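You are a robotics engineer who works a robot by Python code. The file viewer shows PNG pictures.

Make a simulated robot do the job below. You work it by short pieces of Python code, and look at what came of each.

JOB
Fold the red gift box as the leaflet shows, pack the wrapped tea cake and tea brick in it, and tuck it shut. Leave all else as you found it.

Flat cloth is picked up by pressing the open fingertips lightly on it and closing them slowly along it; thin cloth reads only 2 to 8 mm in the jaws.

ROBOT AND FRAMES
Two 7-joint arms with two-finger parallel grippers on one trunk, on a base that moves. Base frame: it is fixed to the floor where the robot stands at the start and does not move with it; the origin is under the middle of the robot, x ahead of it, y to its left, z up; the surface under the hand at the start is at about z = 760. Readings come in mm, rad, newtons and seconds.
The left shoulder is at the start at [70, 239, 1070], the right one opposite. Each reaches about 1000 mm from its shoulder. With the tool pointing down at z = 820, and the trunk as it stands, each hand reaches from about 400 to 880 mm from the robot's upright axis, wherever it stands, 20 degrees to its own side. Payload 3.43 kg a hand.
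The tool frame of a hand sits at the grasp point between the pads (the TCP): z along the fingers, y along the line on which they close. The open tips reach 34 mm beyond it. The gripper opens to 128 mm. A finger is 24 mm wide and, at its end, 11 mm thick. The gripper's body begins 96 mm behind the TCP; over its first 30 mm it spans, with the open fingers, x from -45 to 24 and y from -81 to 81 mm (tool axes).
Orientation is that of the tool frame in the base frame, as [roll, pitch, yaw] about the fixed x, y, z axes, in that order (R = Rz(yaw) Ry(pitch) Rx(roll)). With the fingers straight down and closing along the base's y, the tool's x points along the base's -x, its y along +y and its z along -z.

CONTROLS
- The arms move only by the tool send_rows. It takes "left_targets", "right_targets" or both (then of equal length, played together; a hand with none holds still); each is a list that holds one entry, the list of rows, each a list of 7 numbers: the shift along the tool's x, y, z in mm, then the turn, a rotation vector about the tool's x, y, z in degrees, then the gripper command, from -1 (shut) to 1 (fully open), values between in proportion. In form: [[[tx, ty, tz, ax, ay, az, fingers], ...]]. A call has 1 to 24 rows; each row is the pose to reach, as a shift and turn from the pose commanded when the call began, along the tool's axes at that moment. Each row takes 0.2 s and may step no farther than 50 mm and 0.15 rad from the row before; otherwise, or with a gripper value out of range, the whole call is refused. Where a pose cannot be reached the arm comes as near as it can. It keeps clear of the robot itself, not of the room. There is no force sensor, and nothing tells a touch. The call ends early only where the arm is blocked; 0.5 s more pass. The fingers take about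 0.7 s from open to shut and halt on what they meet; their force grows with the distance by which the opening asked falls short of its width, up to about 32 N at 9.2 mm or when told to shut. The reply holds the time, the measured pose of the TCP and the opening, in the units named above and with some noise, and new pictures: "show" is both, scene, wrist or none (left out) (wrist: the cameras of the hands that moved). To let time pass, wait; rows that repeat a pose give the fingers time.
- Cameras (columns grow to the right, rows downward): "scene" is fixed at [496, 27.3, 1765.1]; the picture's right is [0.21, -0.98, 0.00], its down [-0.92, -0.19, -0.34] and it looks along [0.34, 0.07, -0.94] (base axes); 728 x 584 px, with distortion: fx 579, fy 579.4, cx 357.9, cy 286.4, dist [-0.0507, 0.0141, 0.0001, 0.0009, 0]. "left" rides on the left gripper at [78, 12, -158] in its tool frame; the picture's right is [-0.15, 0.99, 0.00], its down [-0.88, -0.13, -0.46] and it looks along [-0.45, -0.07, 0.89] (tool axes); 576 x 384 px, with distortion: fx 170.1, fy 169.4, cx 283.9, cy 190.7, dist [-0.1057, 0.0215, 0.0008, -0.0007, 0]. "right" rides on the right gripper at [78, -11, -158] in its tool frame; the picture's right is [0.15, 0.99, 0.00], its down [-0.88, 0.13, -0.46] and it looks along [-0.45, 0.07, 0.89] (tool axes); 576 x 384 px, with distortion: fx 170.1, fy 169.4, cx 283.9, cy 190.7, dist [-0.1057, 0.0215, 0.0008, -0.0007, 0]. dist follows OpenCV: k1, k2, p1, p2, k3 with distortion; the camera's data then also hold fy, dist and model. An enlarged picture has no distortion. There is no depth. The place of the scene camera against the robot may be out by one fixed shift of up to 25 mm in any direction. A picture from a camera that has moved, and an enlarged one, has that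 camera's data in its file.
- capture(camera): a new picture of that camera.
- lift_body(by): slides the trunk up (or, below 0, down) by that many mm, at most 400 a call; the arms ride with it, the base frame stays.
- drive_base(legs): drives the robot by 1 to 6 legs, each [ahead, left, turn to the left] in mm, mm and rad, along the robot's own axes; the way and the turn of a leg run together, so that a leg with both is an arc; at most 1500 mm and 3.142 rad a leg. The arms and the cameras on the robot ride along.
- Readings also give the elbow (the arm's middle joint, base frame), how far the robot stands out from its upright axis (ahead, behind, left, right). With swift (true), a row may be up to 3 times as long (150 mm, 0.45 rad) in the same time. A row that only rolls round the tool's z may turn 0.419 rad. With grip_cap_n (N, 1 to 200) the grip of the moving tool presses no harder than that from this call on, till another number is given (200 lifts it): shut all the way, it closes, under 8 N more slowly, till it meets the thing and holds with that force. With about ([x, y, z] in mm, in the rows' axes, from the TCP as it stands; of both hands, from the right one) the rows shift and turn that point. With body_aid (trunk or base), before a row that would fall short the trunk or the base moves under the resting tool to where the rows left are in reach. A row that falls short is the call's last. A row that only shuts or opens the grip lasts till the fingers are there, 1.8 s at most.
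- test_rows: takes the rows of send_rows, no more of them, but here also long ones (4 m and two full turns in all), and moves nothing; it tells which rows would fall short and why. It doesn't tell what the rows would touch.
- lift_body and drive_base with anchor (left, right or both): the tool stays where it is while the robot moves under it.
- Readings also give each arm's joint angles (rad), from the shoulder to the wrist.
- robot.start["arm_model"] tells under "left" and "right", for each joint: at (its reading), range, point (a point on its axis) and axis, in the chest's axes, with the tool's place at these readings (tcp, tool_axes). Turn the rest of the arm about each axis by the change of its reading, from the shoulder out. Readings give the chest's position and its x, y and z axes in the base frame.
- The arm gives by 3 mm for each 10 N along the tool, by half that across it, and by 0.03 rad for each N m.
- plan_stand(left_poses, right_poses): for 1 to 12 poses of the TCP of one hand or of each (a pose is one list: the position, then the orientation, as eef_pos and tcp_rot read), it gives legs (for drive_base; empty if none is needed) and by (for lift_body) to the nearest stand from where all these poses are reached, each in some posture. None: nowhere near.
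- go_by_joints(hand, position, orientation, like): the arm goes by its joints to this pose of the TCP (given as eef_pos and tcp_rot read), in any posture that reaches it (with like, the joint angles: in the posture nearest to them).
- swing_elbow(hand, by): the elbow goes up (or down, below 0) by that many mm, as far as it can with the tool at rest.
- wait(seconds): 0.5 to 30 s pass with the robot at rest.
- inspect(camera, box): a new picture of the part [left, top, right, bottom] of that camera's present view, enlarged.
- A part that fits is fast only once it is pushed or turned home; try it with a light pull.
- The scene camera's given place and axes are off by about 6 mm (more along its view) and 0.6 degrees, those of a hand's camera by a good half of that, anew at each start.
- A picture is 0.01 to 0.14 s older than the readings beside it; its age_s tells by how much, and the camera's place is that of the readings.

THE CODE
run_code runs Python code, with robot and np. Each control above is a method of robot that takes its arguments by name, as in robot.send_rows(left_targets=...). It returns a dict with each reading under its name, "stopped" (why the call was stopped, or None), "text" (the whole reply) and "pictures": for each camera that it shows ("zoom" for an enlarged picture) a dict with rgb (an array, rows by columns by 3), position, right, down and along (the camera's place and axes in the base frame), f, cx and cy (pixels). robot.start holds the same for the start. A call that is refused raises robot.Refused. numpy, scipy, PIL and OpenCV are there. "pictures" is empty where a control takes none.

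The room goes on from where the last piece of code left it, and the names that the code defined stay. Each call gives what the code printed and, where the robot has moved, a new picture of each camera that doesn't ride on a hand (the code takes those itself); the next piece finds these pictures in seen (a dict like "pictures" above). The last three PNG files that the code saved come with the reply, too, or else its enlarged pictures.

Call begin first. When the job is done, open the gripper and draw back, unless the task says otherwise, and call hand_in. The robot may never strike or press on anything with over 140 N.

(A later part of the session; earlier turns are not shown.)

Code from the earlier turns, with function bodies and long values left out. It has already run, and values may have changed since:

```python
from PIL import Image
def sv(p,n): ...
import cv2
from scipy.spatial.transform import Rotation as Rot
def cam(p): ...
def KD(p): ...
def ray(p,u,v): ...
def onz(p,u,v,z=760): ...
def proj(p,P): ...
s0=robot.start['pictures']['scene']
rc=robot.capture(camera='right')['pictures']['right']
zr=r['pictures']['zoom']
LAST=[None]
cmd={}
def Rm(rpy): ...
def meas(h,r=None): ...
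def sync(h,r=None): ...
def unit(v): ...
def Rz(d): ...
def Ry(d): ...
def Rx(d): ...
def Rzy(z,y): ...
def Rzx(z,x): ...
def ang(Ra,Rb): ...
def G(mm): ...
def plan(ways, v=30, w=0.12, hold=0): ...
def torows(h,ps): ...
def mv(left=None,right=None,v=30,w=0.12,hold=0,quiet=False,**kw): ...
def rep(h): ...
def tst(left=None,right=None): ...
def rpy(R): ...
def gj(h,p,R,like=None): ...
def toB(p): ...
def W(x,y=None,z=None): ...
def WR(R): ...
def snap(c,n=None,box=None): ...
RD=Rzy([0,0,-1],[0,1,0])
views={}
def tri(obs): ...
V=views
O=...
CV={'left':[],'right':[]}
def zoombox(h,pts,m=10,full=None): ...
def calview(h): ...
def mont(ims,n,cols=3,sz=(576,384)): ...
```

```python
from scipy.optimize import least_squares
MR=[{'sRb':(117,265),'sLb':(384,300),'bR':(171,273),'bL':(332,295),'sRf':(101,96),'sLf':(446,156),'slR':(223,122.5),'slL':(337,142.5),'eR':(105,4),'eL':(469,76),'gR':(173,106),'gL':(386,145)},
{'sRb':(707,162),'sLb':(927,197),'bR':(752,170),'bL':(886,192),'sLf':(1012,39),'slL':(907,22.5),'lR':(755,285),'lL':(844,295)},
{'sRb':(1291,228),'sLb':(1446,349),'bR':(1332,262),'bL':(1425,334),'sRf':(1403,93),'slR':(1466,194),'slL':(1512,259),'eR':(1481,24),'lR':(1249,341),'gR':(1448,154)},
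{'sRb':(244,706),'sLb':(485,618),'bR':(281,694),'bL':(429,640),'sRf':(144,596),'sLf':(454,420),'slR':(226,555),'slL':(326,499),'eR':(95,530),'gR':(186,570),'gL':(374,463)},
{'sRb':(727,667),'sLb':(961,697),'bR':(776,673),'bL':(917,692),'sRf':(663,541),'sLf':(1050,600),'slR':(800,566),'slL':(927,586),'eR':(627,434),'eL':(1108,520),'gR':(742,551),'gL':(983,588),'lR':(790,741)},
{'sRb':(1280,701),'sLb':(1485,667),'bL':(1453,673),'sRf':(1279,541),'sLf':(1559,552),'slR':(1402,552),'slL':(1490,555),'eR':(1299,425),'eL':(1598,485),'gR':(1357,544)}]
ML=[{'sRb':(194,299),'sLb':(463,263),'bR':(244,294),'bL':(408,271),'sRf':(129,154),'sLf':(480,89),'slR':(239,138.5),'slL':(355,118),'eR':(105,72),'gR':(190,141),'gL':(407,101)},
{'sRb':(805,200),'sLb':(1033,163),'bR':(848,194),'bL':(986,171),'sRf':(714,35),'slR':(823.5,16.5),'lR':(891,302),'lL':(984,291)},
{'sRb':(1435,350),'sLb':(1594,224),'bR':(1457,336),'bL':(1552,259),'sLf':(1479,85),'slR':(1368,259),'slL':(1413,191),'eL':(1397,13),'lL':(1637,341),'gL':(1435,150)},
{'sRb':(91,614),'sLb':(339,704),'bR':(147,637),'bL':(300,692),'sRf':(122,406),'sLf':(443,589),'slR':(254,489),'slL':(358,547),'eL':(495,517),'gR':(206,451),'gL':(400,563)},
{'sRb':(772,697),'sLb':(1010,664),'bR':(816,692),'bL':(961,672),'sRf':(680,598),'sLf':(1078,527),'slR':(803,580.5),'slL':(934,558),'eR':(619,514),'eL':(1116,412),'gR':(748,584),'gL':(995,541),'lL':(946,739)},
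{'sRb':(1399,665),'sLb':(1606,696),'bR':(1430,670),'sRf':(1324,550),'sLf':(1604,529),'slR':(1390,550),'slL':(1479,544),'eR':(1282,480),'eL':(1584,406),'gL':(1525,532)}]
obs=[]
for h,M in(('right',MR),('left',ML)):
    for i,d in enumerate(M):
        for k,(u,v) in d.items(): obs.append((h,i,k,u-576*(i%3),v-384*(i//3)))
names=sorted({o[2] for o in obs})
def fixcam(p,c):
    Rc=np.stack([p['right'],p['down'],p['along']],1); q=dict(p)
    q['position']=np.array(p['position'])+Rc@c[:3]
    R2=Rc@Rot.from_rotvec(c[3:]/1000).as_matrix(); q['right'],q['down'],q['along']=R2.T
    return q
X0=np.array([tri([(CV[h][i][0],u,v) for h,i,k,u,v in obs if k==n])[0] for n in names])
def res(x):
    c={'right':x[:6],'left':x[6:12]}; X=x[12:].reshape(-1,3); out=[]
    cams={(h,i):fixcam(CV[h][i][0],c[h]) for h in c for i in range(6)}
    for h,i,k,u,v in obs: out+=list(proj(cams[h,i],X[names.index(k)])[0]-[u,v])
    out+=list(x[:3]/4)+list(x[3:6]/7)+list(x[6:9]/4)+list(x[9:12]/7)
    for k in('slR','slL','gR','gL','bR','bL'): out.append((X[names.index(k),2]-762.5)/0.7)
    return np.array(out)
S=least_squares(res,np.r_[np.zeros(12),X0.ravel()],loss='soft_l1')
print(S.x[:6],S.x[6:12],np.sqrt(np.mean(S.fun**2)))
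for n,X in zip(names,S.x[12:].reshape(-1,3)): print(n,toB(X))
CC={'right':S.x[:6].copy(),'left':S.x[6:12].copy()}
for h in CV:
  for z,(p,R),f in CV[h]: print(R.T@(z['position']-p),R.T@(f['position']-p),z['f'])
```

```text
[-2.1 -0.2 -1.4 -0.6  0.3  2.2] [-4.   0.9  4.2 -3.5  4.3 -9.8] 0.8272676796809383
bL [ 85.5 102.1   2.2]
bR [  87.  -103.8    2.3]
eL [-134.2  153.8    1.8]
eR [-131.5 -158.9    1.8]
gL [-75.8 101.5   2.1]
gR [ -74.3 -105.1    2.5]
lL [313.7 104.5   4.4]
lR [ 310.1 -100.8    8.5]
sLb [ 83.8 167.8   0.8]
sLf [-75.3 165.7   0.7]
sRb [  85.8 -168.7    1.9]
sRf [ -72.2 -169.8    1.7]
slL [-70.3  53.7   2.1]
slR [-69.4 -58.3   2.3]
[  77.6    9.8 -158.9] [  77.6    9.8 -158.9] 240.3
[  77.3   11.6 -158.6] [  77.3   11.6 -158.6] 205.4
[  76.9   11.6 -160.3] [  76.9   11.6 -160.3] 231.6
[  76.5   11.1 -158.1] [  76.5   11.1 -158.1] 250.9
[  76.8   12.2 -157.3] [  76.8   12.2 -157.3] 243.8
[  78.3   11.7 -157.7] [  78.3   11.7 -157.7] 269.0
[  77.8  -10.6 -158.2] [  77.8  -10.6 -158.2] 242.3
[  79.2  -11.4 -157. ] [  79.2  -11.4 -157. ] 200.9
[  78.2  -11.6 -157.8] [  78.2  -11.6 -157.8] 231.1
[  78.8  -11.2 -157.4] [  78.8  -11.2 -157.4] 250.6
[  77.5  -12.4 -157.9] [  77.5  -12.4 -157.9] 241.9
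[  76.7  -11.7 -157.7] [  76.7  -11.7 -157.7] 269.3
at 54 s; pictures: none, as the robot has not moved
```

```python
BO=W(5.6,-1.2,0); BR=Rz(17.9)
_snap=snap
def snap(c,n=None,box=None):
    p=_snap(c,n,box)
    if c in CC: p=fixcam(p,CC[c])
    return p
def zoomat(h,pts,n=None,m=8):
    return snap(h,n,zoombox(h,pts,m))
def ortho(p,xr,yr,z=2.8,s=3,grid=10,n=None):
    xs=np.arange(xr[1],xr[0],-1/s); ys=np.arange(yr[1],yr[0],-1/s)
    XX,YY=np.meshgrid(xs,ys,indexing='ij'); P=np.stack([XX.ravel(),YY.ravel(),np.full(XX.size,z)],1)@BR.T+BO
    uv=proj(p,P).astype(np.float32).reshape(len(xs),len(ys),2)
    im=cv2.remap(p['rgb'],uv[...,0],uv[...,1],cv2.INTER_CUBIC)
    im=np.clip(255*(im/255.)**0.7,0,255).astype(np.uint8)
    for x in range(int(np.ceil(xr[0]/grid))*grid,xr[1],grid):
        r=int((xr[1]-x)*s); cv2.line(im,(0,r),(12,r),(0,255,255),1); cv2.putText(im,str(x),(14,r+4),0,0.35,(0,255,255),1)
    for y in range(int(np.ceil(yr[0]/(2*grid)))*2*grid,yr[1],2*grid):
        c=int((yr[1]-y)*s); cv2.line(im,(c,0),(c,12),(0,255,255),1); cv2.putText(im,str(y),(c-10,24),0,0.35,(0,255,255),1)
    if n: Image.fromarray(im).save(n)
    return im
mv(left=(W(-90,10,110),WR(Ry(-15)@RD),-1),v=45)
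z1=zoomat('left',[(-235,0,0),(-235,115,0),(-60,115,0),(-60,0,0)]); z2=zoomat('left',[(-235,0,0),(-235,-115,0),(-60,-115,0),(-60,0,0)])
a=ortho(z1,(-240,-60),(0,120),s=5); b=ortho(z2,(-240,-60),(-120,0),s=5)
Image.fromarray(np.hstack([a,b])).save('a.png')
mv(left=(W(230,30,130),WR(Ry(-30)@RD),-1),v=45)
z3=zoomat('left',[(140,-110,0),(140,110,0),(345,110,0),(345,-110,0)],'c.png'); ortho(z3,(70,350),(-120,120),s=3,n='b.png');
```

```text
left t=56 box [-89.9  10.9 108.2] err(box) [ 0.1  0.9 -1.8] aerr 0.2 open 0.2 q [ 1.7  0.3 -1.7  1.9  1.4 -1.5  1.6]
left t=58 box [230.9  31.1 127.8] err(box) [ 0.9  1.1 -2.2] aerr 0.3 open 0.2 q [ 1.6  0.  -1.7  0.8  1.3 -1.2  0.8]
at 58 s; pictures: scene, a.png, c.png, b.png
```

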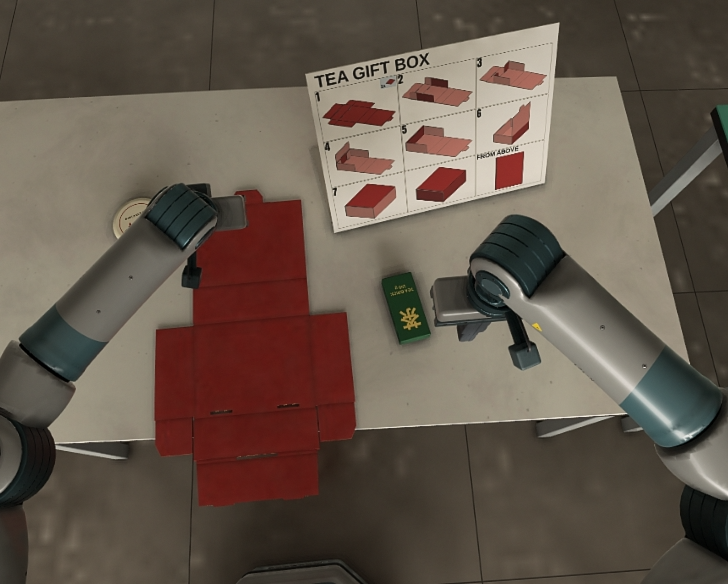

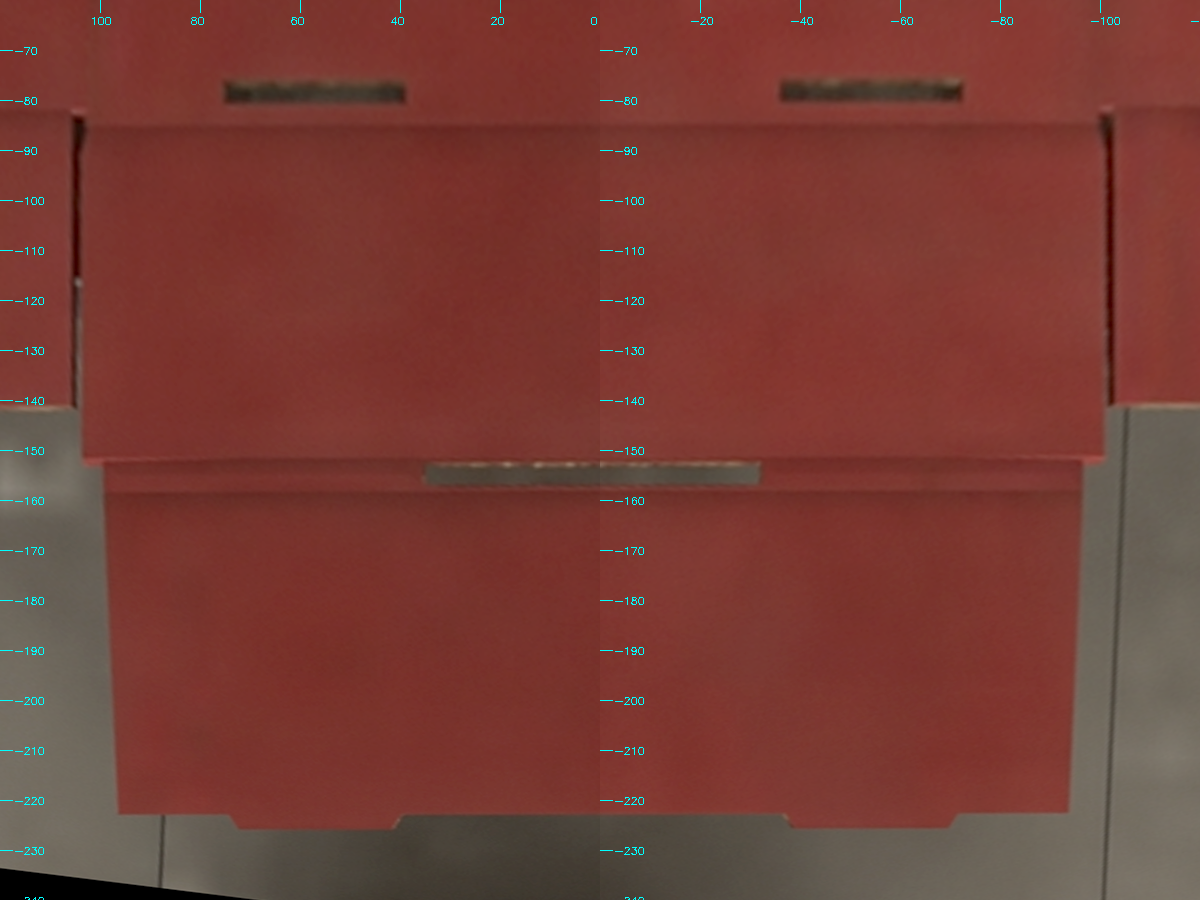

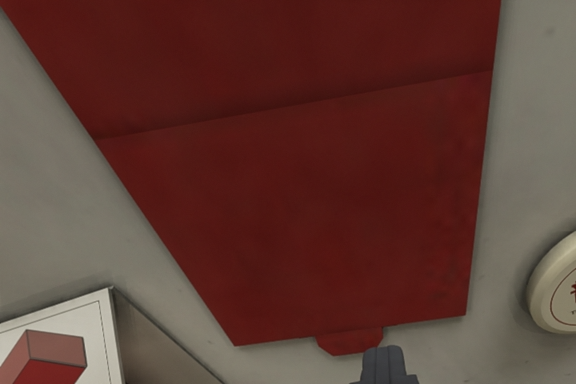

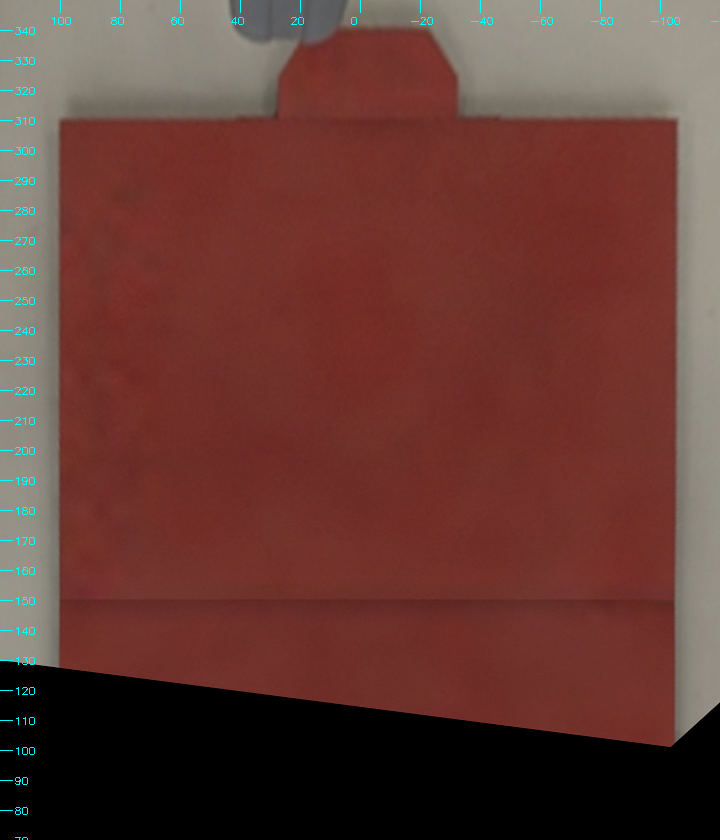

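```python
fr=lambda h,i: fixcam(CV[h][i][0],CC[h])
E=[]
for h,i,u,v in [('right',0,2,4),('right',0,96,29),('right',0,463,121),('right',0,573,150),('left',0,2,110),('left',0,104,96),('left',0,486,45),('left',0,573,33),('right',5,3,64),('right',5,430,137),('right',5,553,165)]:
    E.append(toB(onz(fr(h,i),u,v,760.5))); print(E[-1])
E=np.array(E); c=np.polyfit(E[:,1],E[:,0],1); print(c[1],np.degrees(np.arctan(c[0])))
zs=snap('scene',box=[130,175,450,520])
for n,p in [('brick',(405,308)),('cake',(140,222)),('leafL',(334,233)),('leafR',(545,183)),('leafB',(311,147)),('leafTopL',(306,73)),('sLb',(157,329)),('sRb',(346,312)),('sLf',(155,420)),('sRf',(354,402))]: print(n,toB(onz(s0,*p,762)))
```

```text
[-127.1 -240.2    0.5]
[-123.1 -167.3    0.5]
[-108.6  169.9    0.5]
[-102.3  291.7    0.5]
[-129.3 -268.6    0.5]
[-124.7 -168.9    0.5]
[-108.3  169.     0.5]
[-105.1  239.     0.5]
[-119.9 -238.2    0.5]
[-109.4  171.9    0.5]
[-92.2 527.1   0.5]
-115.55549655146777 2.478539503675476
brick [  70.  -277.6    2. ]
cake [296.2 210.2   2. ]
leafL [ 233.1 -162.4    2. ]
leafR [ 299.5 -588.7    2. ]
leafB [ 429.8 -132.9    2. ]
leafTopL [ 617.5 -135.8    2. ]
sLb [ 76.4 173.3   2. ]
sRb [  73.5 -170.     2. ]
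sLf [-86.2 175.    2. ]
sRf [ -89.6 -168.     2. ]
at 58 s; pictures: 106_zoom.png
```

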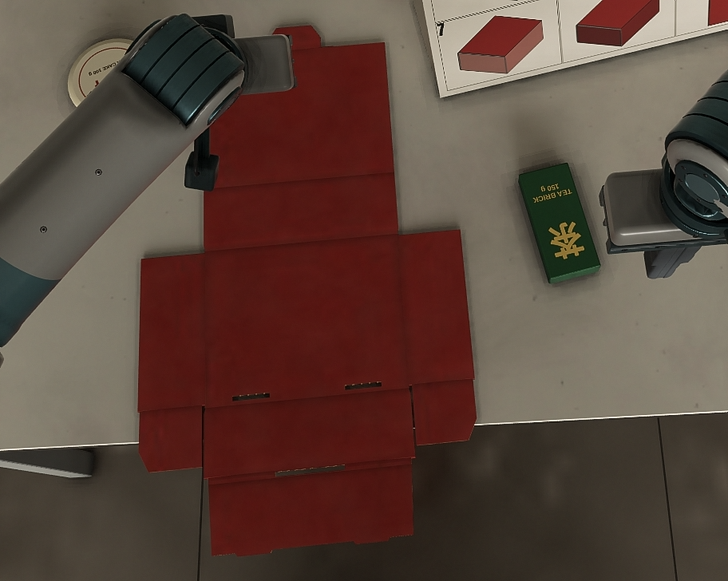

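```python
mv(left=(W(-20,330,200),WR(RD),-1),v=45)
mv(right=[(W(0,0,120),WR(RD),G(100)),(W(0,0,45),)],v=45,hold=2)
def touch(h,p0,d,steps,thr=1.6,st=1.5):
    # step along d until the measured pose lags the command
    d=unit(d); e0=[]
    mv(**{h:(p0,)},quiet=True,hold=1); e0=(cmd[h][0]-meas(h)[0])@d
    for i in range(1,steps+1):
        mv(**{h:(p0+d*st*i,)},quiet=True); e=(cmd[h][0]-meas(h)[0])@d-e0
        print('  ',toB(meas(h)[0]),'lag %.1f'%e)
        if e>thr: return True
    return False
touch('right',W(0,0,41),[0,0,-1],8,thr=1.8)
zc=toB(cmd['right'][0])[2]
mv(right=(W(-22,0,zc),WR(Rz(-2.5)@RD)),v=4,hold=1)
mv(right=(W(-22,0,110),))
z=zoomat('right',[(-170,-175,0),(-170,175,0),(70,175,0),(70,-175,0)]); ortho(z,(-180,100),(-190,190),s=2.5,n='a.png');
```

```text
left t=60 box [-19.2 330.9 196.8] err(box) [ 0.8  0.9 -3.2] aerr 0.2 open 0.2 q [ 1.8  0.8 -1.6  1.6  1.7 -1.7  0.8]
right t=64 box [-1.6 -0.6 45.4] err(box) [-1.6 -0.6  0.4] aerr 0.2 open 99.9 q [ 1.6  0.2 -1.7  1.4 -1.5  1.5 -2. ]
   [-0.7 -0.2 40.2] lag 0.1
   [ 0.2  0.1 38.9] lag 0.3
   [ 1.   1.2 38.3] lag 1.2
   [ 1.2  0.2 36.1] lag 0.5
   [ 1.2  0.2 36.1] lag 2.0
right t=68 box [-21.    1.6  37.8] err(box) [1.  1.6 4.3] aerr 0.2 open 99.8 q [ 1.6  0.3 -1.7  1.5 -1.6  1.4 -1.9]
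right t=69 box [-21.8   0.9 110.1] err(box) [0.2 0.9 0.1] aerr 0.1 open 99.9 q [ 1.7  0.3 -1.6  1.5 -1.5  1.5 -1.9]
at 69 s; pictures: scene, a.png
```

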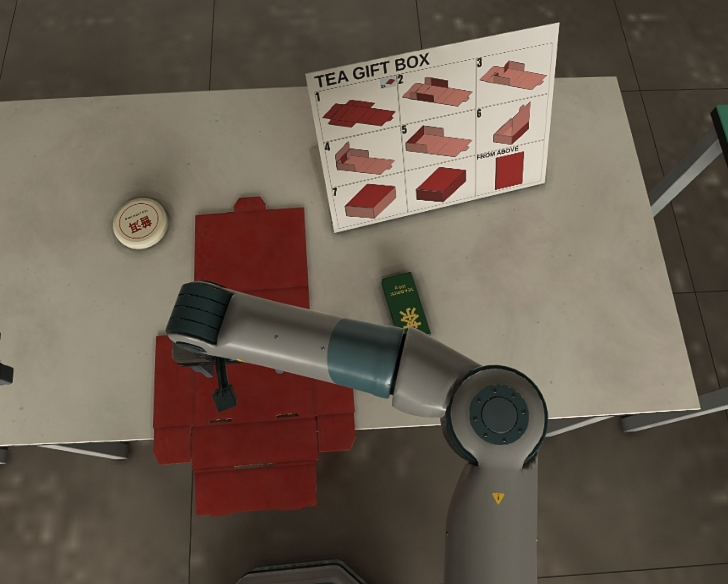

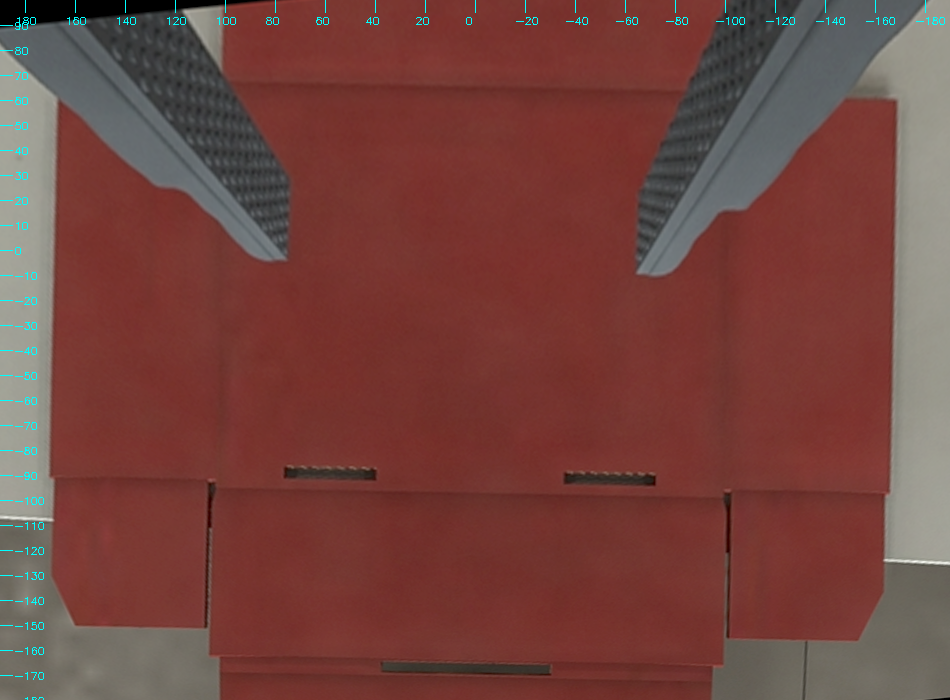

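```python
BO=W(-13,0.6,0); BR=Rz(16.9)
print('robot',toB([46.7,69.5,760]))
for u,v in [(575,222),(408,383)]: print('left table',toB(onz(fr('right',5),u,v,760)))
for u,v in [(712,110),(727,165)]: print('right table',toB(onz(s0,u,v,760)))
for u,v in [(35,148),(125,260)]: print('right table',toB(onz(rc,u,v,760)))
def rotabout(p,R,c,Q): return np.array(c)+Q@(np.array(p)-c),Q@R
def tip2tcp(t,R): return np.array(t,float)-34*R[:,2]
def P(t,R,g=None): return (W(tip2tcp(t,R)),WR(R),g)
def tipof(h): 
    p,R=meas(h); return toB(p+34*R[:,2])
a=np.radians(35); dL=np.array([np.sin(a),-np.cos(a),0]); RL0=Rzy(dL,[0,0,-1]); tL0=np.array([-113,134,2.])
HL=np.array([0,103,2.])
tst(left=[P((-150,300,150),Rx(45)@RL0),P(tL0-70*dL,RL0),P(tL0,RL0)]+[P(*rotabout(tL0,RL0,HL,Rx(t))) for t in(30,60,90,120,135)]);
snap('left','a.png');
```

```text
robot [-646.2    7.6    0. ]
left table [ 11.6 934.5   0. ]
left table [ 853.3 1347.6    0. ]
right table [ 471.1 -979.5    0. ]
right table [ 336.1 -969.1   -0. ]
right table [-132.5 -923.1    0. ]
right table [ 297.4 -937.1    0. ]
left hand would fall short: row 5, 6, 7, 8 (row 5: joint 3, 5 at its end (1 is at the shoulder); short by 17.0 mm and 0.297 rad; another posture of the arm reaches the last pose; with body_aid the robot looks for a place from which the rows are in reach)
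at 69 s; pictures: scene, a.png
```

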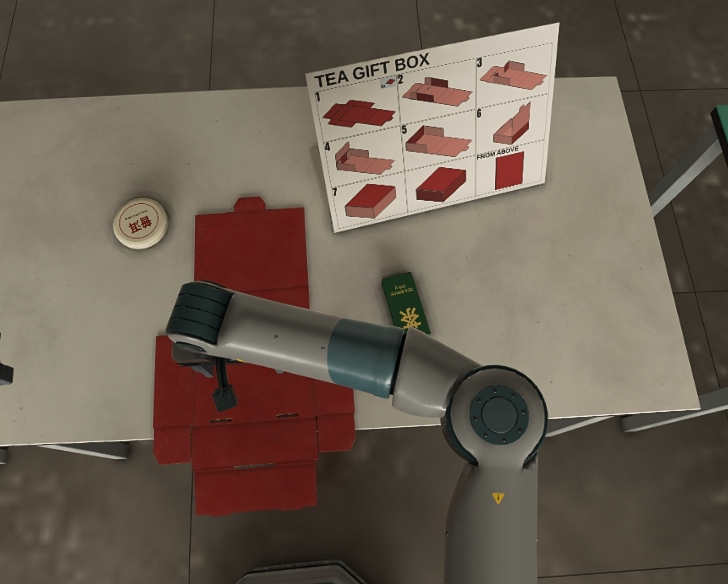

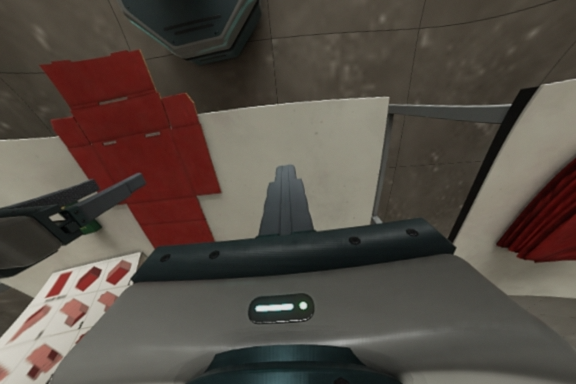

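```python
AM=robot.start['arm_model']
def chest(r=None):
    r=r or LAST[0]; return np.array(r['chest position']),np.array(r['chest axes']).T
def fk(h,q,full=False,ch=None):
    m=AM[h]; R=np.eye(3); t=np.zeros(3); pts=[];axs=[]
    for i in range(7):
        a=unit(m['axis'][i]); p=np.array(m['point'][i]); pts.append(R@p+t); axs.append(R@a)
        Q=Rot.from_rotvec(a*(q[i]-m['at'][i])).as_matrix(); t=t+R@(p-Q@p); R=R@Q
    c,C=ch or chest()
    p=c+C@(R@np.array(m['tcp'])+t); Rt=C@R@np.array(m['tool_axes']).T
    if full: return p,Rt,[c+C@x for x in pts],[C@x for x in axs]
    return p,Rt
def qof(h): return np.array(LAST[0][h+'_joint angles'])
for h in AM:
    p,R=fk(h,qof(h)); print(p-meas(h)[0],ang(R,meas(h)[1]))
def ik(h,p,R,q0,it=60,ch=None,nul=0.05):
    q=np.array(q0,float); rg=np.array(AM[h]['range']); mid=rg.mean(1); hw=(rg[:,1]-rg[:,0])/2
    for k in range(it):
        x,Rt,pts,axs=fk(h,q,True,ch)
        U,_,Vt=np.linalg.svd(R@Rt.T); e=np.r_[(p-x)/300,Rot.from_matrix(U@Vt).as_rotvec()]
        J=np.array([np.r_[np.cross(a,x-c)/300,a] for a,c in zip(axs,pts)]).T
        Jp=J.T@np.linalg.inv(J@J.T+1e-4*np.eye(6)); dq=Jp@e
        if k<it-6: dq+=(np.eye(7)-Jp@J)@(-nul*((q-mid)/hw)**3)
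        dq*=min(1,0.3/np.abs(dq).max()); q=np.clip(q+dq,rg[:,0]+0.02,rg[:,1]-0.02)
    return q,np.linalg.norm(e)
def sols(h,p,R,n=30,ch=None):
    rg=np.array(AM[h]['range']); out=[]; rs=np.random.RandomState(0)
    for i in range(n):
        q0=qof(h).copy(); q0[4:]=rs.uniform(rg[4:,0],rg[4:,1]); q0[:4]+=rs.randn(4)*0.3
        q,e=ik(h,p,R,q0,ch=ch)
        if e<0.005 and all(np.abs(q-o).max()>0.5 for o in out): out.append(q)
    return out
def follow(h,q,path,ch=None,it=10):
    for t in path:
        q,e=ik(h,t[0],t[1],q,it=it+6,ch=ch); pts=fk(h,q,True,ch)[2]
        print('   ',np.round(q,2).tolist(),'e %.3f'%e,'elbow',toB(pts[3]),'wrist',toB(pts[5]))
    return q
path=[P(*rotabout(tL0,RL0,HL,Rx(t))) for t in range(0,136,15)]
for q in sols('left',*path[0][:2]):
    print(q); follow('left',q,path)
```

```text
[-2.7 -3.3  3.4] 0.004389521877265458
[-3.4 -2.9  1.8] 0.004508498282740274
[ 0.7  1.1 -1.5  2.1  1.2  0.4  1.3]
    [0.68, 1.08, -1.44, 2.05, 1.16, 0.38, 1.3] e 0.000 elbow [-437.1  611.7  143.2] wrist [-267.9  355.2    1.9]
    [0.9, 1.13, -1.58, 2.2, 2.11, 0.23, 0.33] e 0.000 elbow [-419.9  623.4  188.4] wrist [-267.9  346.6   67.2]
    [1.49, 1.05, -2.16, 2.32, 2.71, 0.44, -0.19] e 0.000 elbow [-352.4  609.4  284. ] wrist [-267.9  321.4  128. ]
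    [1.92, 0.76, -2.55, 2.41, 2.84, 0.69, -0.16] e 0.111 elbow [-272.9  534.4  405.3] wrist [-264.5  275.1  188.3]
    [2.16, 0.43, -2.55, 2.49, 2.84, 0.88, -0.08] e 0.664 elbow [-237.5  412.3  518.1] wrist [-273.4  191.9  264.2]
    [2.4, -0.06, -2.55, 2.49, 2.84, 0.91, 0.24] e 1.034 elbow [-271.8  208.1  615.3] wrist [-304.1   93.7  298.7]
    [2.63, -0.38, -2.55, 2.49, 2.84, 0.67, 0.61] e 0.976 elbow [-364.    73.3  647.1] wrist [-335.    47.   311.1]
    [2.83, -0.38, -2.55, 2.42, 2.84, 0.41, 0.73] e 0.924 elbow [-434.7   72.4  683.8] wrist [-320.9   31.9  367.9]
    [2.95, -0.38, -2.55, 2.31, 2.84, 0.15, 0.85] e 1.006 elbow [-476.8   71.9  697.8] wrist [-303.9    8.8  414.1]
    [2.95, -0.38, -2.55, 2.19, 2.62, -0.11, 1.13] e 1.116 elbow [-476.8   71.9  697.8] wrist [-280.2  -15.3  436.8]
[ 0.9  1.1 -1.8  2.1 -1.8 -0.5 -2. ]
    [0.89, 1.08, -1.71, 2.05, -1.85, -0.5, -1.94] e 0.000 elbow [-409.   611.9  171. ] wrist [-267.8  355.2    1.9]
    [1.0, 1.13, -1.7, 2.2, -1.12, -0.27, -2.72] e 0.000 elbow [-409.4  623.   201.2] wrist [-267.8  346.6   67.2]
    [1.71, 0.95, -2.46, 2.32, -0.7, -0.55, -2.98] e 0.001 elbow [-316.7  585.9  333.1] wrist [-267.8  321.5  128. ]
    [2.01, 0.68, -2.55, 2.43, -0.4, -0.72, -2.98] e 0.355 elbow [-261.1  506.8  442.1] wrist [-256.7  253.4  218.1]
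    [2.19, 0.38, -2.55, 2.49, -0.13, -0.8, -2.98] e 0.525 elbow [-237.2  393.   532.3] wrist [-274.2  181.1  271.4]
    [2.31, 0.04, -2.55, 2.49, 0.14, -0.79, -2.98] e 0.543 elbow [-247.2  250.1  590.1] wrist [-295.9  110.9  285.7]
    [2.44, -0.32, -2.55, 2.44, 0.37, -0.64, -2.98] e 0.548 elbow [-299.8   97.3  607.8] wrist [-318.2   42.7  274.5]
    [2.65, -0.38, -2.55, 2.32, 0.56, -0.33, -2.98] e 0.654 elbow [-369.8   73.2  650.8] wrist [-290.1   10.4  328.2]
    [2.88, -0.38, -2.55, 2.26, 0.52, -0.09, -2.98] e 0.940 elbow [-451.2   72.2  690. ] wrist [-287.6   -1.2  403.2]
    [2.95, -0.38, -2.55, 2.19, 0.16, 0.11, -2.71] e 1.161 elbow [-476.8   71.9  697.8] wrist [-279.8  -15.9  437.3]
[-0.   0.7 -0.3  2.1  1.9 -0.5  0.3]
    [-0.05, 0.66, -0.3, 2.05, 1.86, -0.48, 0.36] e 0.000 elbow [-571.3  501.9  -26.2] wrist [-267.9  355.2    1.9]
    [0.12, 0.87, -0.51, 2.2, 1.23, -0.4, 1.0] e 0.000 elbow [-523.4  566.2   37.6] wrist [-267.9  346.6   67.2]
    [0.21, 0.83, -0.48, 2.32, 0.91, -0.77, 1.24] e 0.000 elbow [-493.7  554.2   31.9] wrist [-267.9  321.4  128. ]
    [0.4, 0.78, -0.58, 2.41, 0.76, -1.14, 1.33] e 0.000 elbow [-436.9  537.    37. ] wrist [-267.9  281.4  180.2]
    [0.62, 0.69, -0.75, 2.46, 0.67, -1.49, 1.38] e 0.000 elbow [-365.7  506.5   53.2] wrist [-267.9  229.2  220.3]
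    [0.83, 0.58, -0.96, 2.45, 0.62, -1.8, 1.42] e 0.000 elbow [-295.7  463.    81.8] wrist [-267.9  168.4  245.6]
    [1.08, 0.47, -1.25, 2.39, 0.66, -1.99, 1.53] e 0.005 elbow [-230.1  419.9  141.9] wrist [-267.9  103.1  254.2]
    [1.41, 0.33, -1.65, 2.29, 0.85, -1.99, 1.75] e 0.009 elbow [-172.7  362.3  252.2] wrist [-267.9   37.8  245.6]
    [1.6, 0.13, -1.9, 2.16, 1.04, -1.98, 1.84] e 0.000 elbow [-152.6  278.7  320.8] wrist [-267.9  -23.   220.5]
    [1.68, -0.07, -2.09, 2.01, 1.2, -1.98, 1.83] e 0.000 elbow [-155.9  194.5  351.1] wrist [-267.9  -75.2  180.4]
[-0.1  0.6 -0.3  2.1 -1.3  0.5 -2.8]
    [-0.07, 0.61, -0.25, 2.05, -1.33, 0.53, -2.75] e 0.000 elbow [-576.6  487.9  -36.2] wrist [-267.8  355.2    1.9]
    [0.09, 0.84, -0.46, 2.2, -1.89, 0.45, -2.18] e 0.000 elbow [-529.5  557.    26.3] wrist [-267.8  346.6   67.2]
    [0.2, 0.82, -0.46, 2.32, -2.22, 0.78, -1.92] e 0.000 elbow [-495.4  550.6   27.7] wrist [-267.8  321.5  128. ]
    [0.4, 0.78, -0.58, 2.41, -2.38, 1.14, -1.81] e 0.000 elbow [-436.4  537.8   38.1] wrist [-267.8  281.4  180.3]
    [0.65, 0.71, -0.79, 2.46, -2.47, 1.47, -1.73] e 0.000 elbow [-362.   513.5   63.3] wrist [-267.8  229.2  220.4]
    [0.9, 0.62, -1.05, 2.45, -2.5, 1.75, -1.65] e 0.000 elbow [-286.5  476.1  106.5] wrist [-267.8  168.4  245.6]
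    [1.16, 0.49, -1.34, 2.39, -2.44, 1.93, -1.54] e 0.000 elbow [-220.8  427.3  170. ] wrist [-267.8  103.1  254.2]
    [1.45, 0.33, -1.69, 2.29, -2.27, 1.96, -1.36] e 0.000 elbow [-170.3  361.   265.9] wrist [-267.8   37.8  245.6]
    [1.64, 0.12, -1.94, 2.16, -2.08, 1.93, -1.27] e 0.000 elbow [-152.6  272.8  336.9] wrist [-267.8  -23.   220.5]
    [1.72, -0.09, -2.12, 2.01, -1.91, 1.92, -1.29] e 0.000 elbow [-158.5  185.6  365.7] wrist [-267.8  -75.3  180.4]
[ 0.5  1.1 -1.3  2.1 -2.1 -0.3 -1.7]
    [0.55, 1.07, -1.27, 2.05, -2.11, -0.31, -1.74] e 0.000 elbow [-454.7  608.9  124.8] wrist [-267.8  355.2    1.9]
    [0.24, 0.98, -0.71, 2.2, -2.04, 0.26, -1.96] e 0.000 elbow [-500.9  591.6   75.4] wrist [-267.8  346.6   67.2]
    [0.27, 0.89, -0.58, 2.32, -2.27, 0.7, -1.82] e 0.000 elbow [-483.5  571.5   55.2] wrist [-267.8  321.5  128. ]
    [0.45, 0.83, -0.67, 2.41, -2.4, 1.08, -1.75] e 0.000 elbow [-429.1  552.4   58.1] wrist [-267.8  281.4  180.3]
    [0.69, 0.74, -0.85, 2.46, -2.47, 1.44, -1.69] e 0.000 elbow [-357.1  522.4   77.3] wrist [-267.8  229.2  220.4]
    [0.94, 0.63, -1.09, 2.45, -2.49, 1.73, -1.62] e 0.000 elbow [-282.9  480.7  116.8] wrist [-267.8  168.4  245.6]
    [1.18, 0.5, -1.36, 2.39, -2.44, 1.92, -1.52] e 0.000 elbow [-219.   428.5  176. ] wrist [-267.8  103.1  254.2]
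    [1.45, 0.33, -1.69, 2.29, -2.27, 1.96, -1.35] e 0.000 elbow [-170.1  360.8  267.3] wrist [-267.8   37.8  245.6]
    [1.64, 0.12, -1.94, 2.16, -2.08, 1.93, -1.27] e 0.000 elbow [-152.6  272.7  337.2] wrist [-267.8  -23.   220.5]
    [1.72, -0.09, -2.12, 2.01, -1.91, 1.92, -1.29] e 0.000 elbow [-158.5  185.6  365.8] wrist [-267.8  -75.3  180.4]
[ 0.2  1.  -0.9  2.1  0.2  0.2  2.2]
    [0.26, 0.98, -0.88, 2.05, 0.28, 0.18, 2.09] e 0.000 elbow [-498.1  591.5   76.2] wrist [-267.9  355.2    1.9]
    [0.48, 1.08, -1.04, 2.2, 0.34, -0.12, 2.01] e 0.000 elbow [-466.9  613.6  126.2] wrist [-267.9  346.6   67.2]
    [0.73, 1.1, -1.21, 2.32, 0.45, -0.45, 1.89] e 0.000 elbow [-429.1  616.9  161.6] wrist [-267.9  321.5  128. ]
    [0.89, 1.02, -1.25, 2.41, 0.57, -0.84, 1.77] e 0.000 elbow [-384.1  598.9  170.5] wrist [-267.9  281.4  180.2]
    [1.02, 0.87, -1.28, 2.46, 0.64, -1.24, 1.71] e 0.000 elbow [-324.9  559.   171.9] wrist [-267.9  229.2  220.3]
    [1.15, 0.69, -1.35, 2.45, 0.68, -1.59, 1.69] e 0.000 elbow [-262.   500.8  183.5] wrist [-267.9  168.4  245.6]
    [1.27, 0.51, -1.47, 2.39, 0.74, -1.85, 1.7] e 0.000 elbow [-210.   433.2  208.5] wrist [-267.9  103.1  254.2]
    [1.43, 0.33, -1.67, 2.29, 0.86, -1.98, 1.77] e 0.000 elbow [-171.6  361.8  258.4] wrist [-267.9   37.8  245.6]
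    [1.6, 0.13, -1.9, 2.16, 1.04, -1.98, 1.84] e 0.000 elbow [-152.6  278.6  321.3] wrist [-267.9  -23.   220.5]
    [1.68, -0.07, -2.09, 2.01, 1.2, -1.98, 1.83] e 0.000 elbow [-155.9  194.4  351.1] wrist [-267.9  -75.2  180.4]
at 69 s; pictures: none, as the robot has not moved
```

```python
mv(right=(W(20,-60,150),WR(RD),-1))
r=robot.drive_base(legs=[[-120,-5,-0.01]]); LAST[0]=r
LAST[0]=robot.wait(seconds=1); print(LAST[0]['robot x, y, heading'],toB(chest()[0]))
for h in('left','right'): sync(h)
a=np.radians(40); dL=np.array([np.sin(a),-np.cos(a),0]); RL0=Rzy(dL,[0,0,-1]); tL0=np.array([-112,136,2.])
path=[P(*rotabout(tL0,RL0,HL,Rx(t))) for t in range(0,136,15)]
tst(left=[P((-150,300,150),Rx(45)@RL0),P(tL0-70*dL,RL0)]+path)
for q in sols('left',*path[0][:2],n=15):
    print(q); follow('left',q,path[::2])
```

```text
right t=70 box [ 19.5 -59.4 150.5] err(box) [-0.5  0.6  0.5] aerr 0.2 open 0.1 q [ 1.7  0.4 -1.6  1.5 -1.4  1.6 -2. ]
[-69.1, 29.2, 0.295] [-765.     1.7  318.7]
left hand would fall short: row 7, 8, 9, 10, 11, 12 (row 7: joint 3, 5 at its end (1 is at the shoulder); short by 14.0 mm and 0.244 rad; another posture of the arm reaches the last pose; with body_aid the robot looks for a place from which the rows are in reach)
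[ 0.9  1.  -1.5  1.8  1.2  0.4  1.4]
    [0.83, 0.95, -1.45, 1.8, 1.15, 0.37, 1.46] e 0.000 elbow [-495.7  570.5  137.5] wrist [-285.6  342.8    1.9]
    [0.55, 0.85, -0.77, 2.03, 0.89, -0.58, 1.33] e 0.000 elbow [-523.6  546.8   76.8] wrist [-285.6  310.8  121.8]
    [0.82, 0.72, -0.91, 2.15, 0.67, -1.23, 1.35] e 0.000 elbow [-440.4  503.9  102.2] wrist [-285.6  223.   209.6]
    [1.08, 0.5, -1.19, 2.11, 0.55, -1.75, 1.28] e 0.000 elbow [-351.2  420.8  146.1] wrist [-285.6  103.1  241.8]
    [1.34, 0.27, -1.6, 1.92, 0.59, -1.99, 1.29] e 0.037 elbow [-289.9  321.2  220.4] wrist [-285.6  -16.9  209.8]
[ 1.1  0.9 -1.8  1.8 -1.8 -0.5 -1.8]
    [1.03, 0.95, -1.73, 1.8, -1.81, -0.5, -1.79] e 0.000 elbow [-467.7  570.1  173.9] wrist [-285.5  342.9    1.9]
    [1.63, 0.89, -2.26, 2.03, -0.67, -0.41, -2.92] e 0.000 elbow [-411.5  557.6  315.7] wrist [-285.5  310.8  121.8]
    [2.16, 0.38, -2.55, 2.18, -0.14, -0.62, -2.98] e 0.524 elbow [-348.1  382.3  520.3] wrist [-291.3  167.3  265.5]
    [2.42, -0.27, -2.55, 2.22, 0.27, -0.5, -2.98] e 0.888 elbow [-408.5  106.9  606. ] wrist [-372.3   -0.9  287.5]
    [2.76, -0.38, -2.55, 2.08, 0.36, -0.07, -2.98] e 1.175 elbow [-529.1   62.8  671.9] wrist [-360.7  -48.2  400.5]
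[ 0.2  0.6 -0.4  1.8  1.8 -0.5  0.4]
    [0.19, 0.56, -0.33, 1.8, 1.8, -0.5, 0.41] e 0.000 elbow [-601.2  457.8  -37.1] wrist [-285.6  342.8    1.9]
    [0.43, 0.74, -0.56, 2.03, 0.96, -0.72, 1.16] e 0.000 elbow [-539.2  516.1   32.9] wrist [-285.6  310.8  121.8]
    [0.72, 0.65, -0.76, 2.15, 0.66, -1.31, 1.24] e 0.000 elbow [-450.1  482.5   68.4] wrist [-285.6  223.   209.7]
    [1.0, 0.47, -1.08, 2.11, 0.5, -1.79, 1.2] e 0.000 elbow [-360.3  409.   118.3] wrist [-285.6  103.1  241.8]
    [1.3, 0.27, -1.56, 1.92, 0.55, -1.99, 1.25] e 0.067 elbow [-293.1  321.2  207.9] wrist [-285.8  -16.9  210. ]
[ 0.2  0.6 -0.4  1.8 -1.3  0.5 -2.7]
    [0.19, 0.56, -0.33, 1.8, -1.34, 0.51, -2.73] e 0.000 elbow [-601.5  456.6  -37.9] wrist [-285.5  342.9    1.9]
    [0.44, 0.75, -0.58, 2.03, -2.19, 0.71, -1.97] e 0.000 elbow [-537.9  519.2   36.7] wrist [-285.5  310.8  121.9]
    [0.76, 0.68, -0.82, 2.15, -2.48, 1.28, -1.85] e 0.000 elbow [-446.   492.1   82.3] wrist [-285.5  223.   209.7]
    [1.11, 0.51, -1.22, 2.1, -2.58, 1.73, -1.83] e 0.000 elbow [-348.3  424.   155.6] wrist [-285.5  103.1  241.9]
    [1.4, 0.26, -1.67, 1.92, -2.49, 1.97, -1.79] e 0.000 elbow [-284.7  319.6  243.7] wrist [-285.5  -16.9  209.8]
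[ 0.5  0.9 -1.   1.8  0.4  0.2  2.1]
    [0.55, 0.89, -1.03, 1.8, 0.47, 0.2, 2.02] e 0.000 elbow [-535.7  556.4   80.6] wrist [-285.6  342.8    1.9]
    [0.93, 0.99, -1.31, 2.03, 0.53, -0.36, 1.88] e 0.000 elbow [-484.9  579.7  169.8] wrist [-285.6  310.8  121.8]
    [1.22, 0.84, -1.45, 2.15, 0.64, -1.0, 1.68] e 0.000 elbow [-408.9  537.9  215.9] wrist [-285.6  223.   209.6]
    [1.39, 0.56, -1.57, 2.11, 0.69, -1.55, 1.56] e 0.000 elbow [-325.7  438.8  250.6] wrist [-285.6  103.1  241.8]
    [1.49, 0.25, -1.78, 1.92, 0.74, -1.9, 1.44] e 0.000 elbow [-279.   314.5  277.4] wrist [-285.6  -16.8  209.8]
at 73 s; pictures: scene
```

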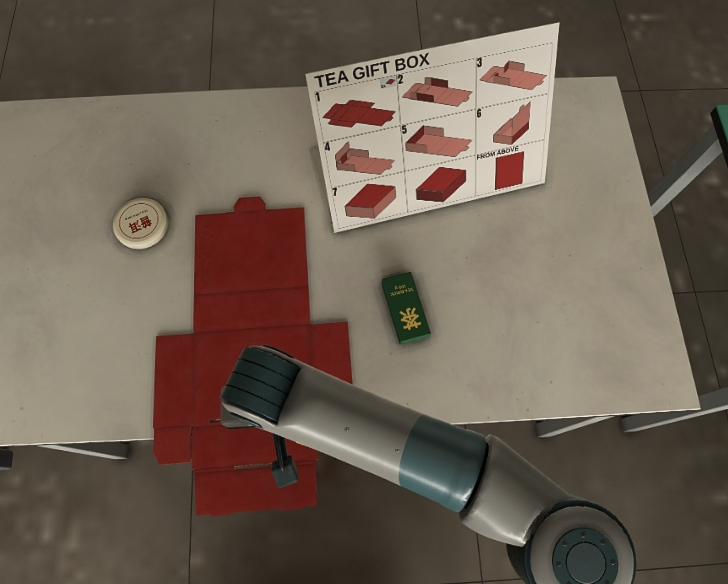

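```python
mv(right=P((30,-30,60),Rx(15)@Ry(-10)@RD,-1))
p,R,_=P((-200,260,130),RL0)
gj('left',p,R,like=[0.3,0.65,-0.45,1.95,1.6,-0.6,0.5])
tst(left=[P(tL0-70*dL,RL0)]+path)
print(toB(LAST[0]['left_elbow']))
z=zoomat('right',[(-150,-175,0),(-150,175,0),(90,175,0),(90,-175,0)]); ortho(z,(-160,100),(-190,190),s=2.5,n='a.png');
```

```text
right t=75 box [ 24.7 -37.7  92.7] err(box) [0.6 1.  0.4] aerr 0.2 open 0.1 q [ 1.6  0.3 -1.5  1.1 -1.5  1.3 -2.3]
left t=80 box [-222.1  286.1  129.8] err(box) [0. 0. 0.] aerr 0.0 open 0.2 q [ 1.   1.4 -1.5  2.1  0.9  0.4  1.8]
every row is in reach
[-619.9  662.6  271.1]
at 80 s; pictures: scene, a.png
```

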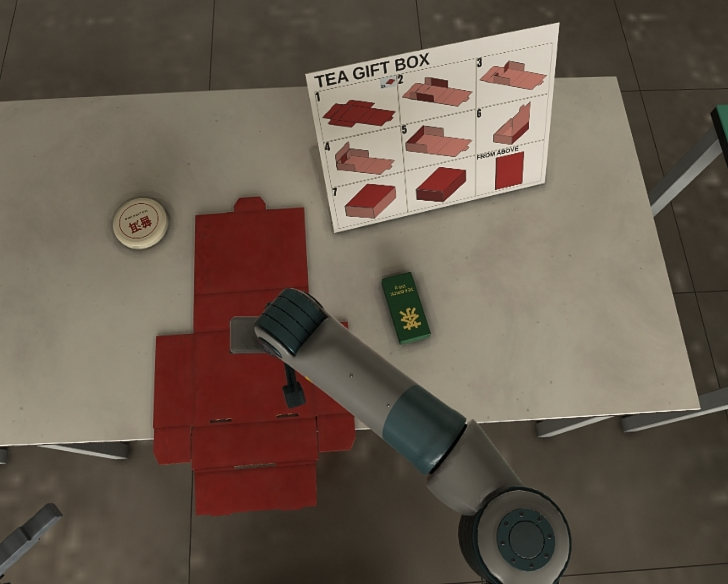

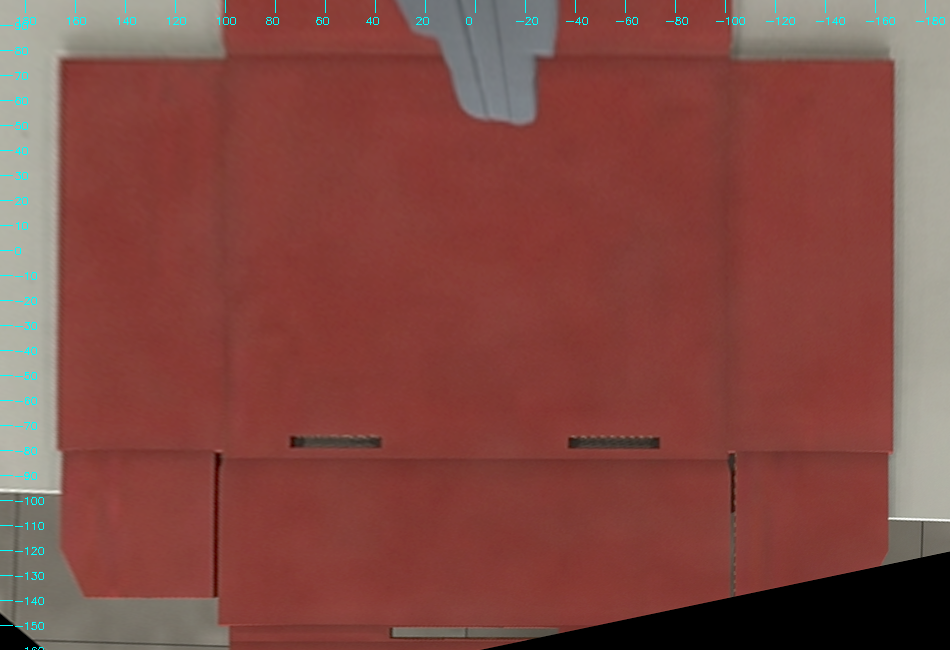

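```python
RH=Rx(15)@RD
mv(right=P((35,-10,14),RH,-1))
touch('right',P((35,-10,9),RH)[0],[0,0,-1],8,thr=1.5)
mv(left=[P((-175,211,60),RL0,G(26)),P(tL0-45*dL,RL0,G(26))],hold=1)
print(tipof('left'),tipof('right'))
snap('left','a.png'); snap('left','b.png',[200,90,380,230]);
```

```text
right t=80 box [ 36.6 -19.8  45. ] err(box) [ 1.6 -1.  -1.8] aerr 0.3 open 0.1 q [ 1.5  0.1 -1.5  0.6 -1.4  1.4 -2.6]
   [ 37.  -19.6  39.2] lag -0.6
   [ 35.  -19.3  37.6] lag -0.7
   [ 35.  -19.3  37.3] lag 0.5
   [ 35.  -19.3  37.1] lag 1.8
left t=86 box [-163.2  194.6    2.2] err(box) [-0.5 -2.   0.2] aerr 0.6 open 25.9 q [ 0.8  1.  -1.5  1.9  1.1  0.4  1.5]
[-141.3  168.6    2.4] [ 35.2 -11.1   6. ]
at 86 s; pictures: scene, a.png, b.png
```

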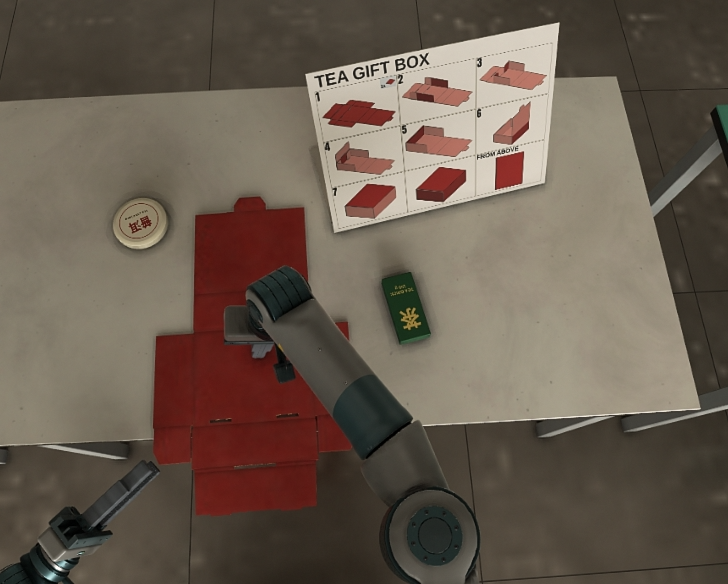

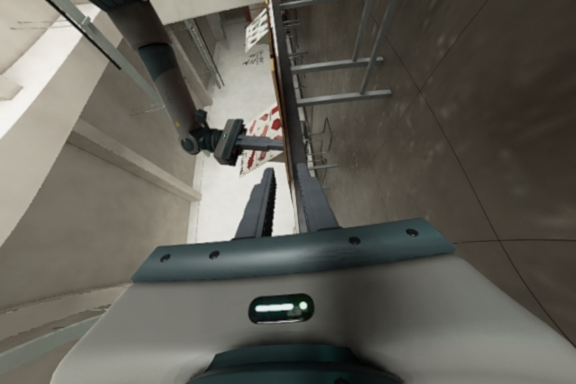

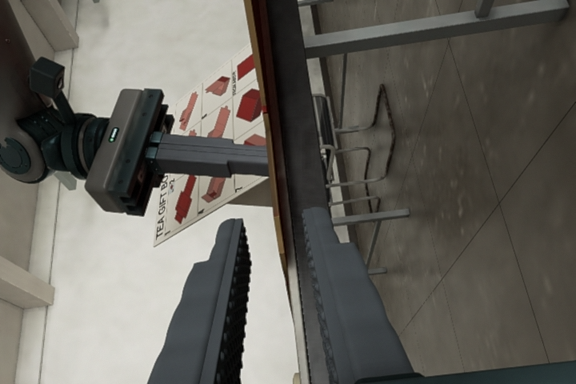

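```python
HL=np.array([0,102,2.])
sync('left')
mv(left=P(tL0,RL0,G(26)),v=15,hold=1)
mv(left=(None,None,G(4.5)),hold=3)
print(tipof('left'))
snap('left','a.png',[200,90,380,230])
def arc(t0,R0,c,axis,a0,a1,g=None,st=7.5):
    n=max(1,int(np.ceil(abs(a1-a0)/st)))
    return [P(*rotabout(t0,R0,c,Rot.from_rotvec(unit(axis)*np.radians(t)).as_matrix()),g) for t in np.linspace(a0,a1,n+1)[1:]]
mv(left=arc(tL0,RL0,HL,[1,0,0],0,45,st=5),w=0.14)
snap('left','b.png'); snap('right','c.png');
```

```text
left t=87 box [-132.5  163.5    2. ] err(box) [1.3 1.4 0. ] aerr 0.2 open 25.9 q [ 0.8  1.  -1.4  1.8  1.1  0.3  1.4]
left t=88 box [-133.   163.5    1.9] err(box) [ 0.9  1.5 -0.1] aerr 0.2 open 3.8 q [ 0.8  1.  -1.4  1.8  1.1  0.3  1.4]
[-111.1  137.5    1.8]
left t=91 box [-132.3  145.7   45.9] err(box) [1.6 1.3 1.4] aerr 0.2 open 5.6 q [ 0.7  0.8 -0.8  2.1  0.8 -0.9  1.4]
at 91 s; pictures: scene, a.png, b.png, c.png
```

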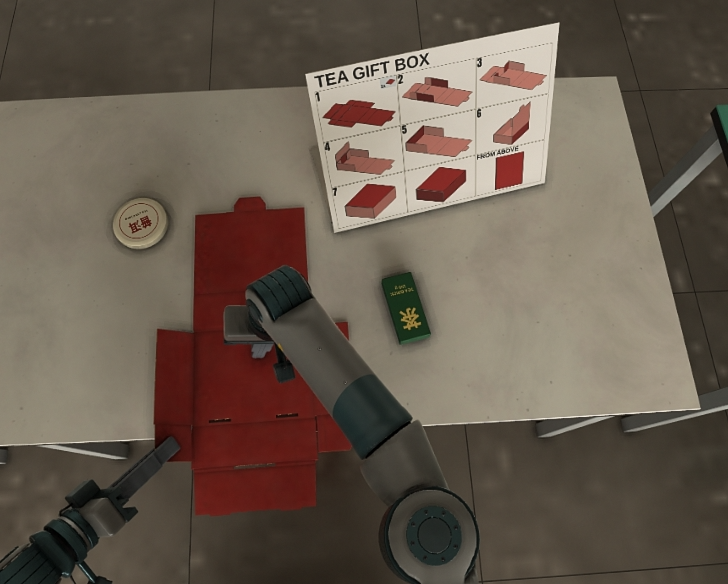

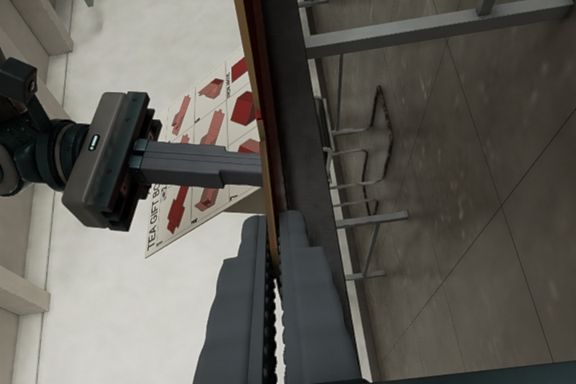

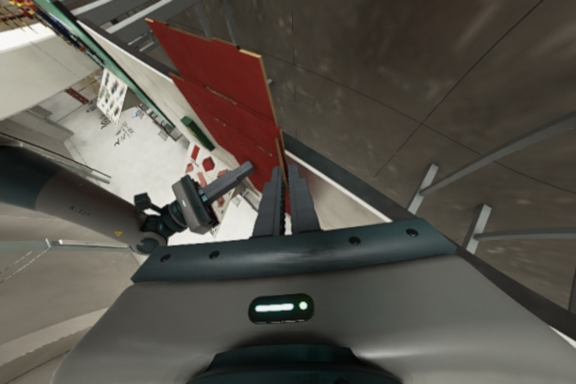

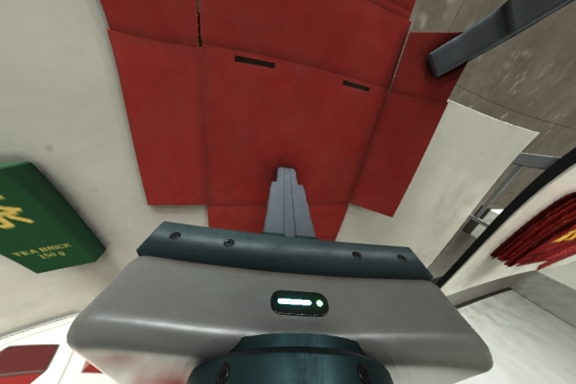

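```python
mv(left=arc(tL0,RL0,HL,[1,0,0],45,95,st=5),w=0.14)
a1=snap('right',box=[170,0,500,230])
mv(left=(None,None,G(60)),hold=4)
a2=snap('right',box=[170,0,500,230])
def draw(p,segs,col=(0,255,255),im=None):
    im=p['rgb'].copy() if im is None else im
    for s in segs:
        uv=proj(p,np.array([W(q) for q in s]))
        for i in range(len(uv)-1): cv2.line(im,tuple(int(round(x*16)) for x in uv[i]),tuple(int(round(x*16)) for x in uv[i+1]),col,1,cv2.LINE_AA,4)
    return im
def wall(s,t,x0=-80,x1=77,hh=65):
    c,sn=np.cos(np.radians(t)),np.sin(np.radians(t))
    return [(x0,s*102,2),(x0,s*(102+hh*c),2+hh*sn),(x1,s*(102+hh*c),2+hh*sn),(x1,s*102,2),(x0,s*102,2)]
mont([draw(a1,[wall(1,95)]),draw(a2,[wall(1,90),wall(1,60)])],'a.png',2)
snap('left','b.png');
```

```text
left t=94 box [-133.6   98.1   63.7] err(box) [0.2 1.3 1.9] aerr 0.2 open 5.0 q [ 1.1  0.5 -1.2  2.1  0.5 -1.8  1.2]
left t=95 box [-132.6   99.4   61.8] err(box) [ 1.3  2.7 -0. ] aerr 0.2 open 59.9 q [ 1.1  0.5 -1.2  2.1  0.5 -1.8  1.2]
at 95 s; pictures: scene, a.png, b.png
```

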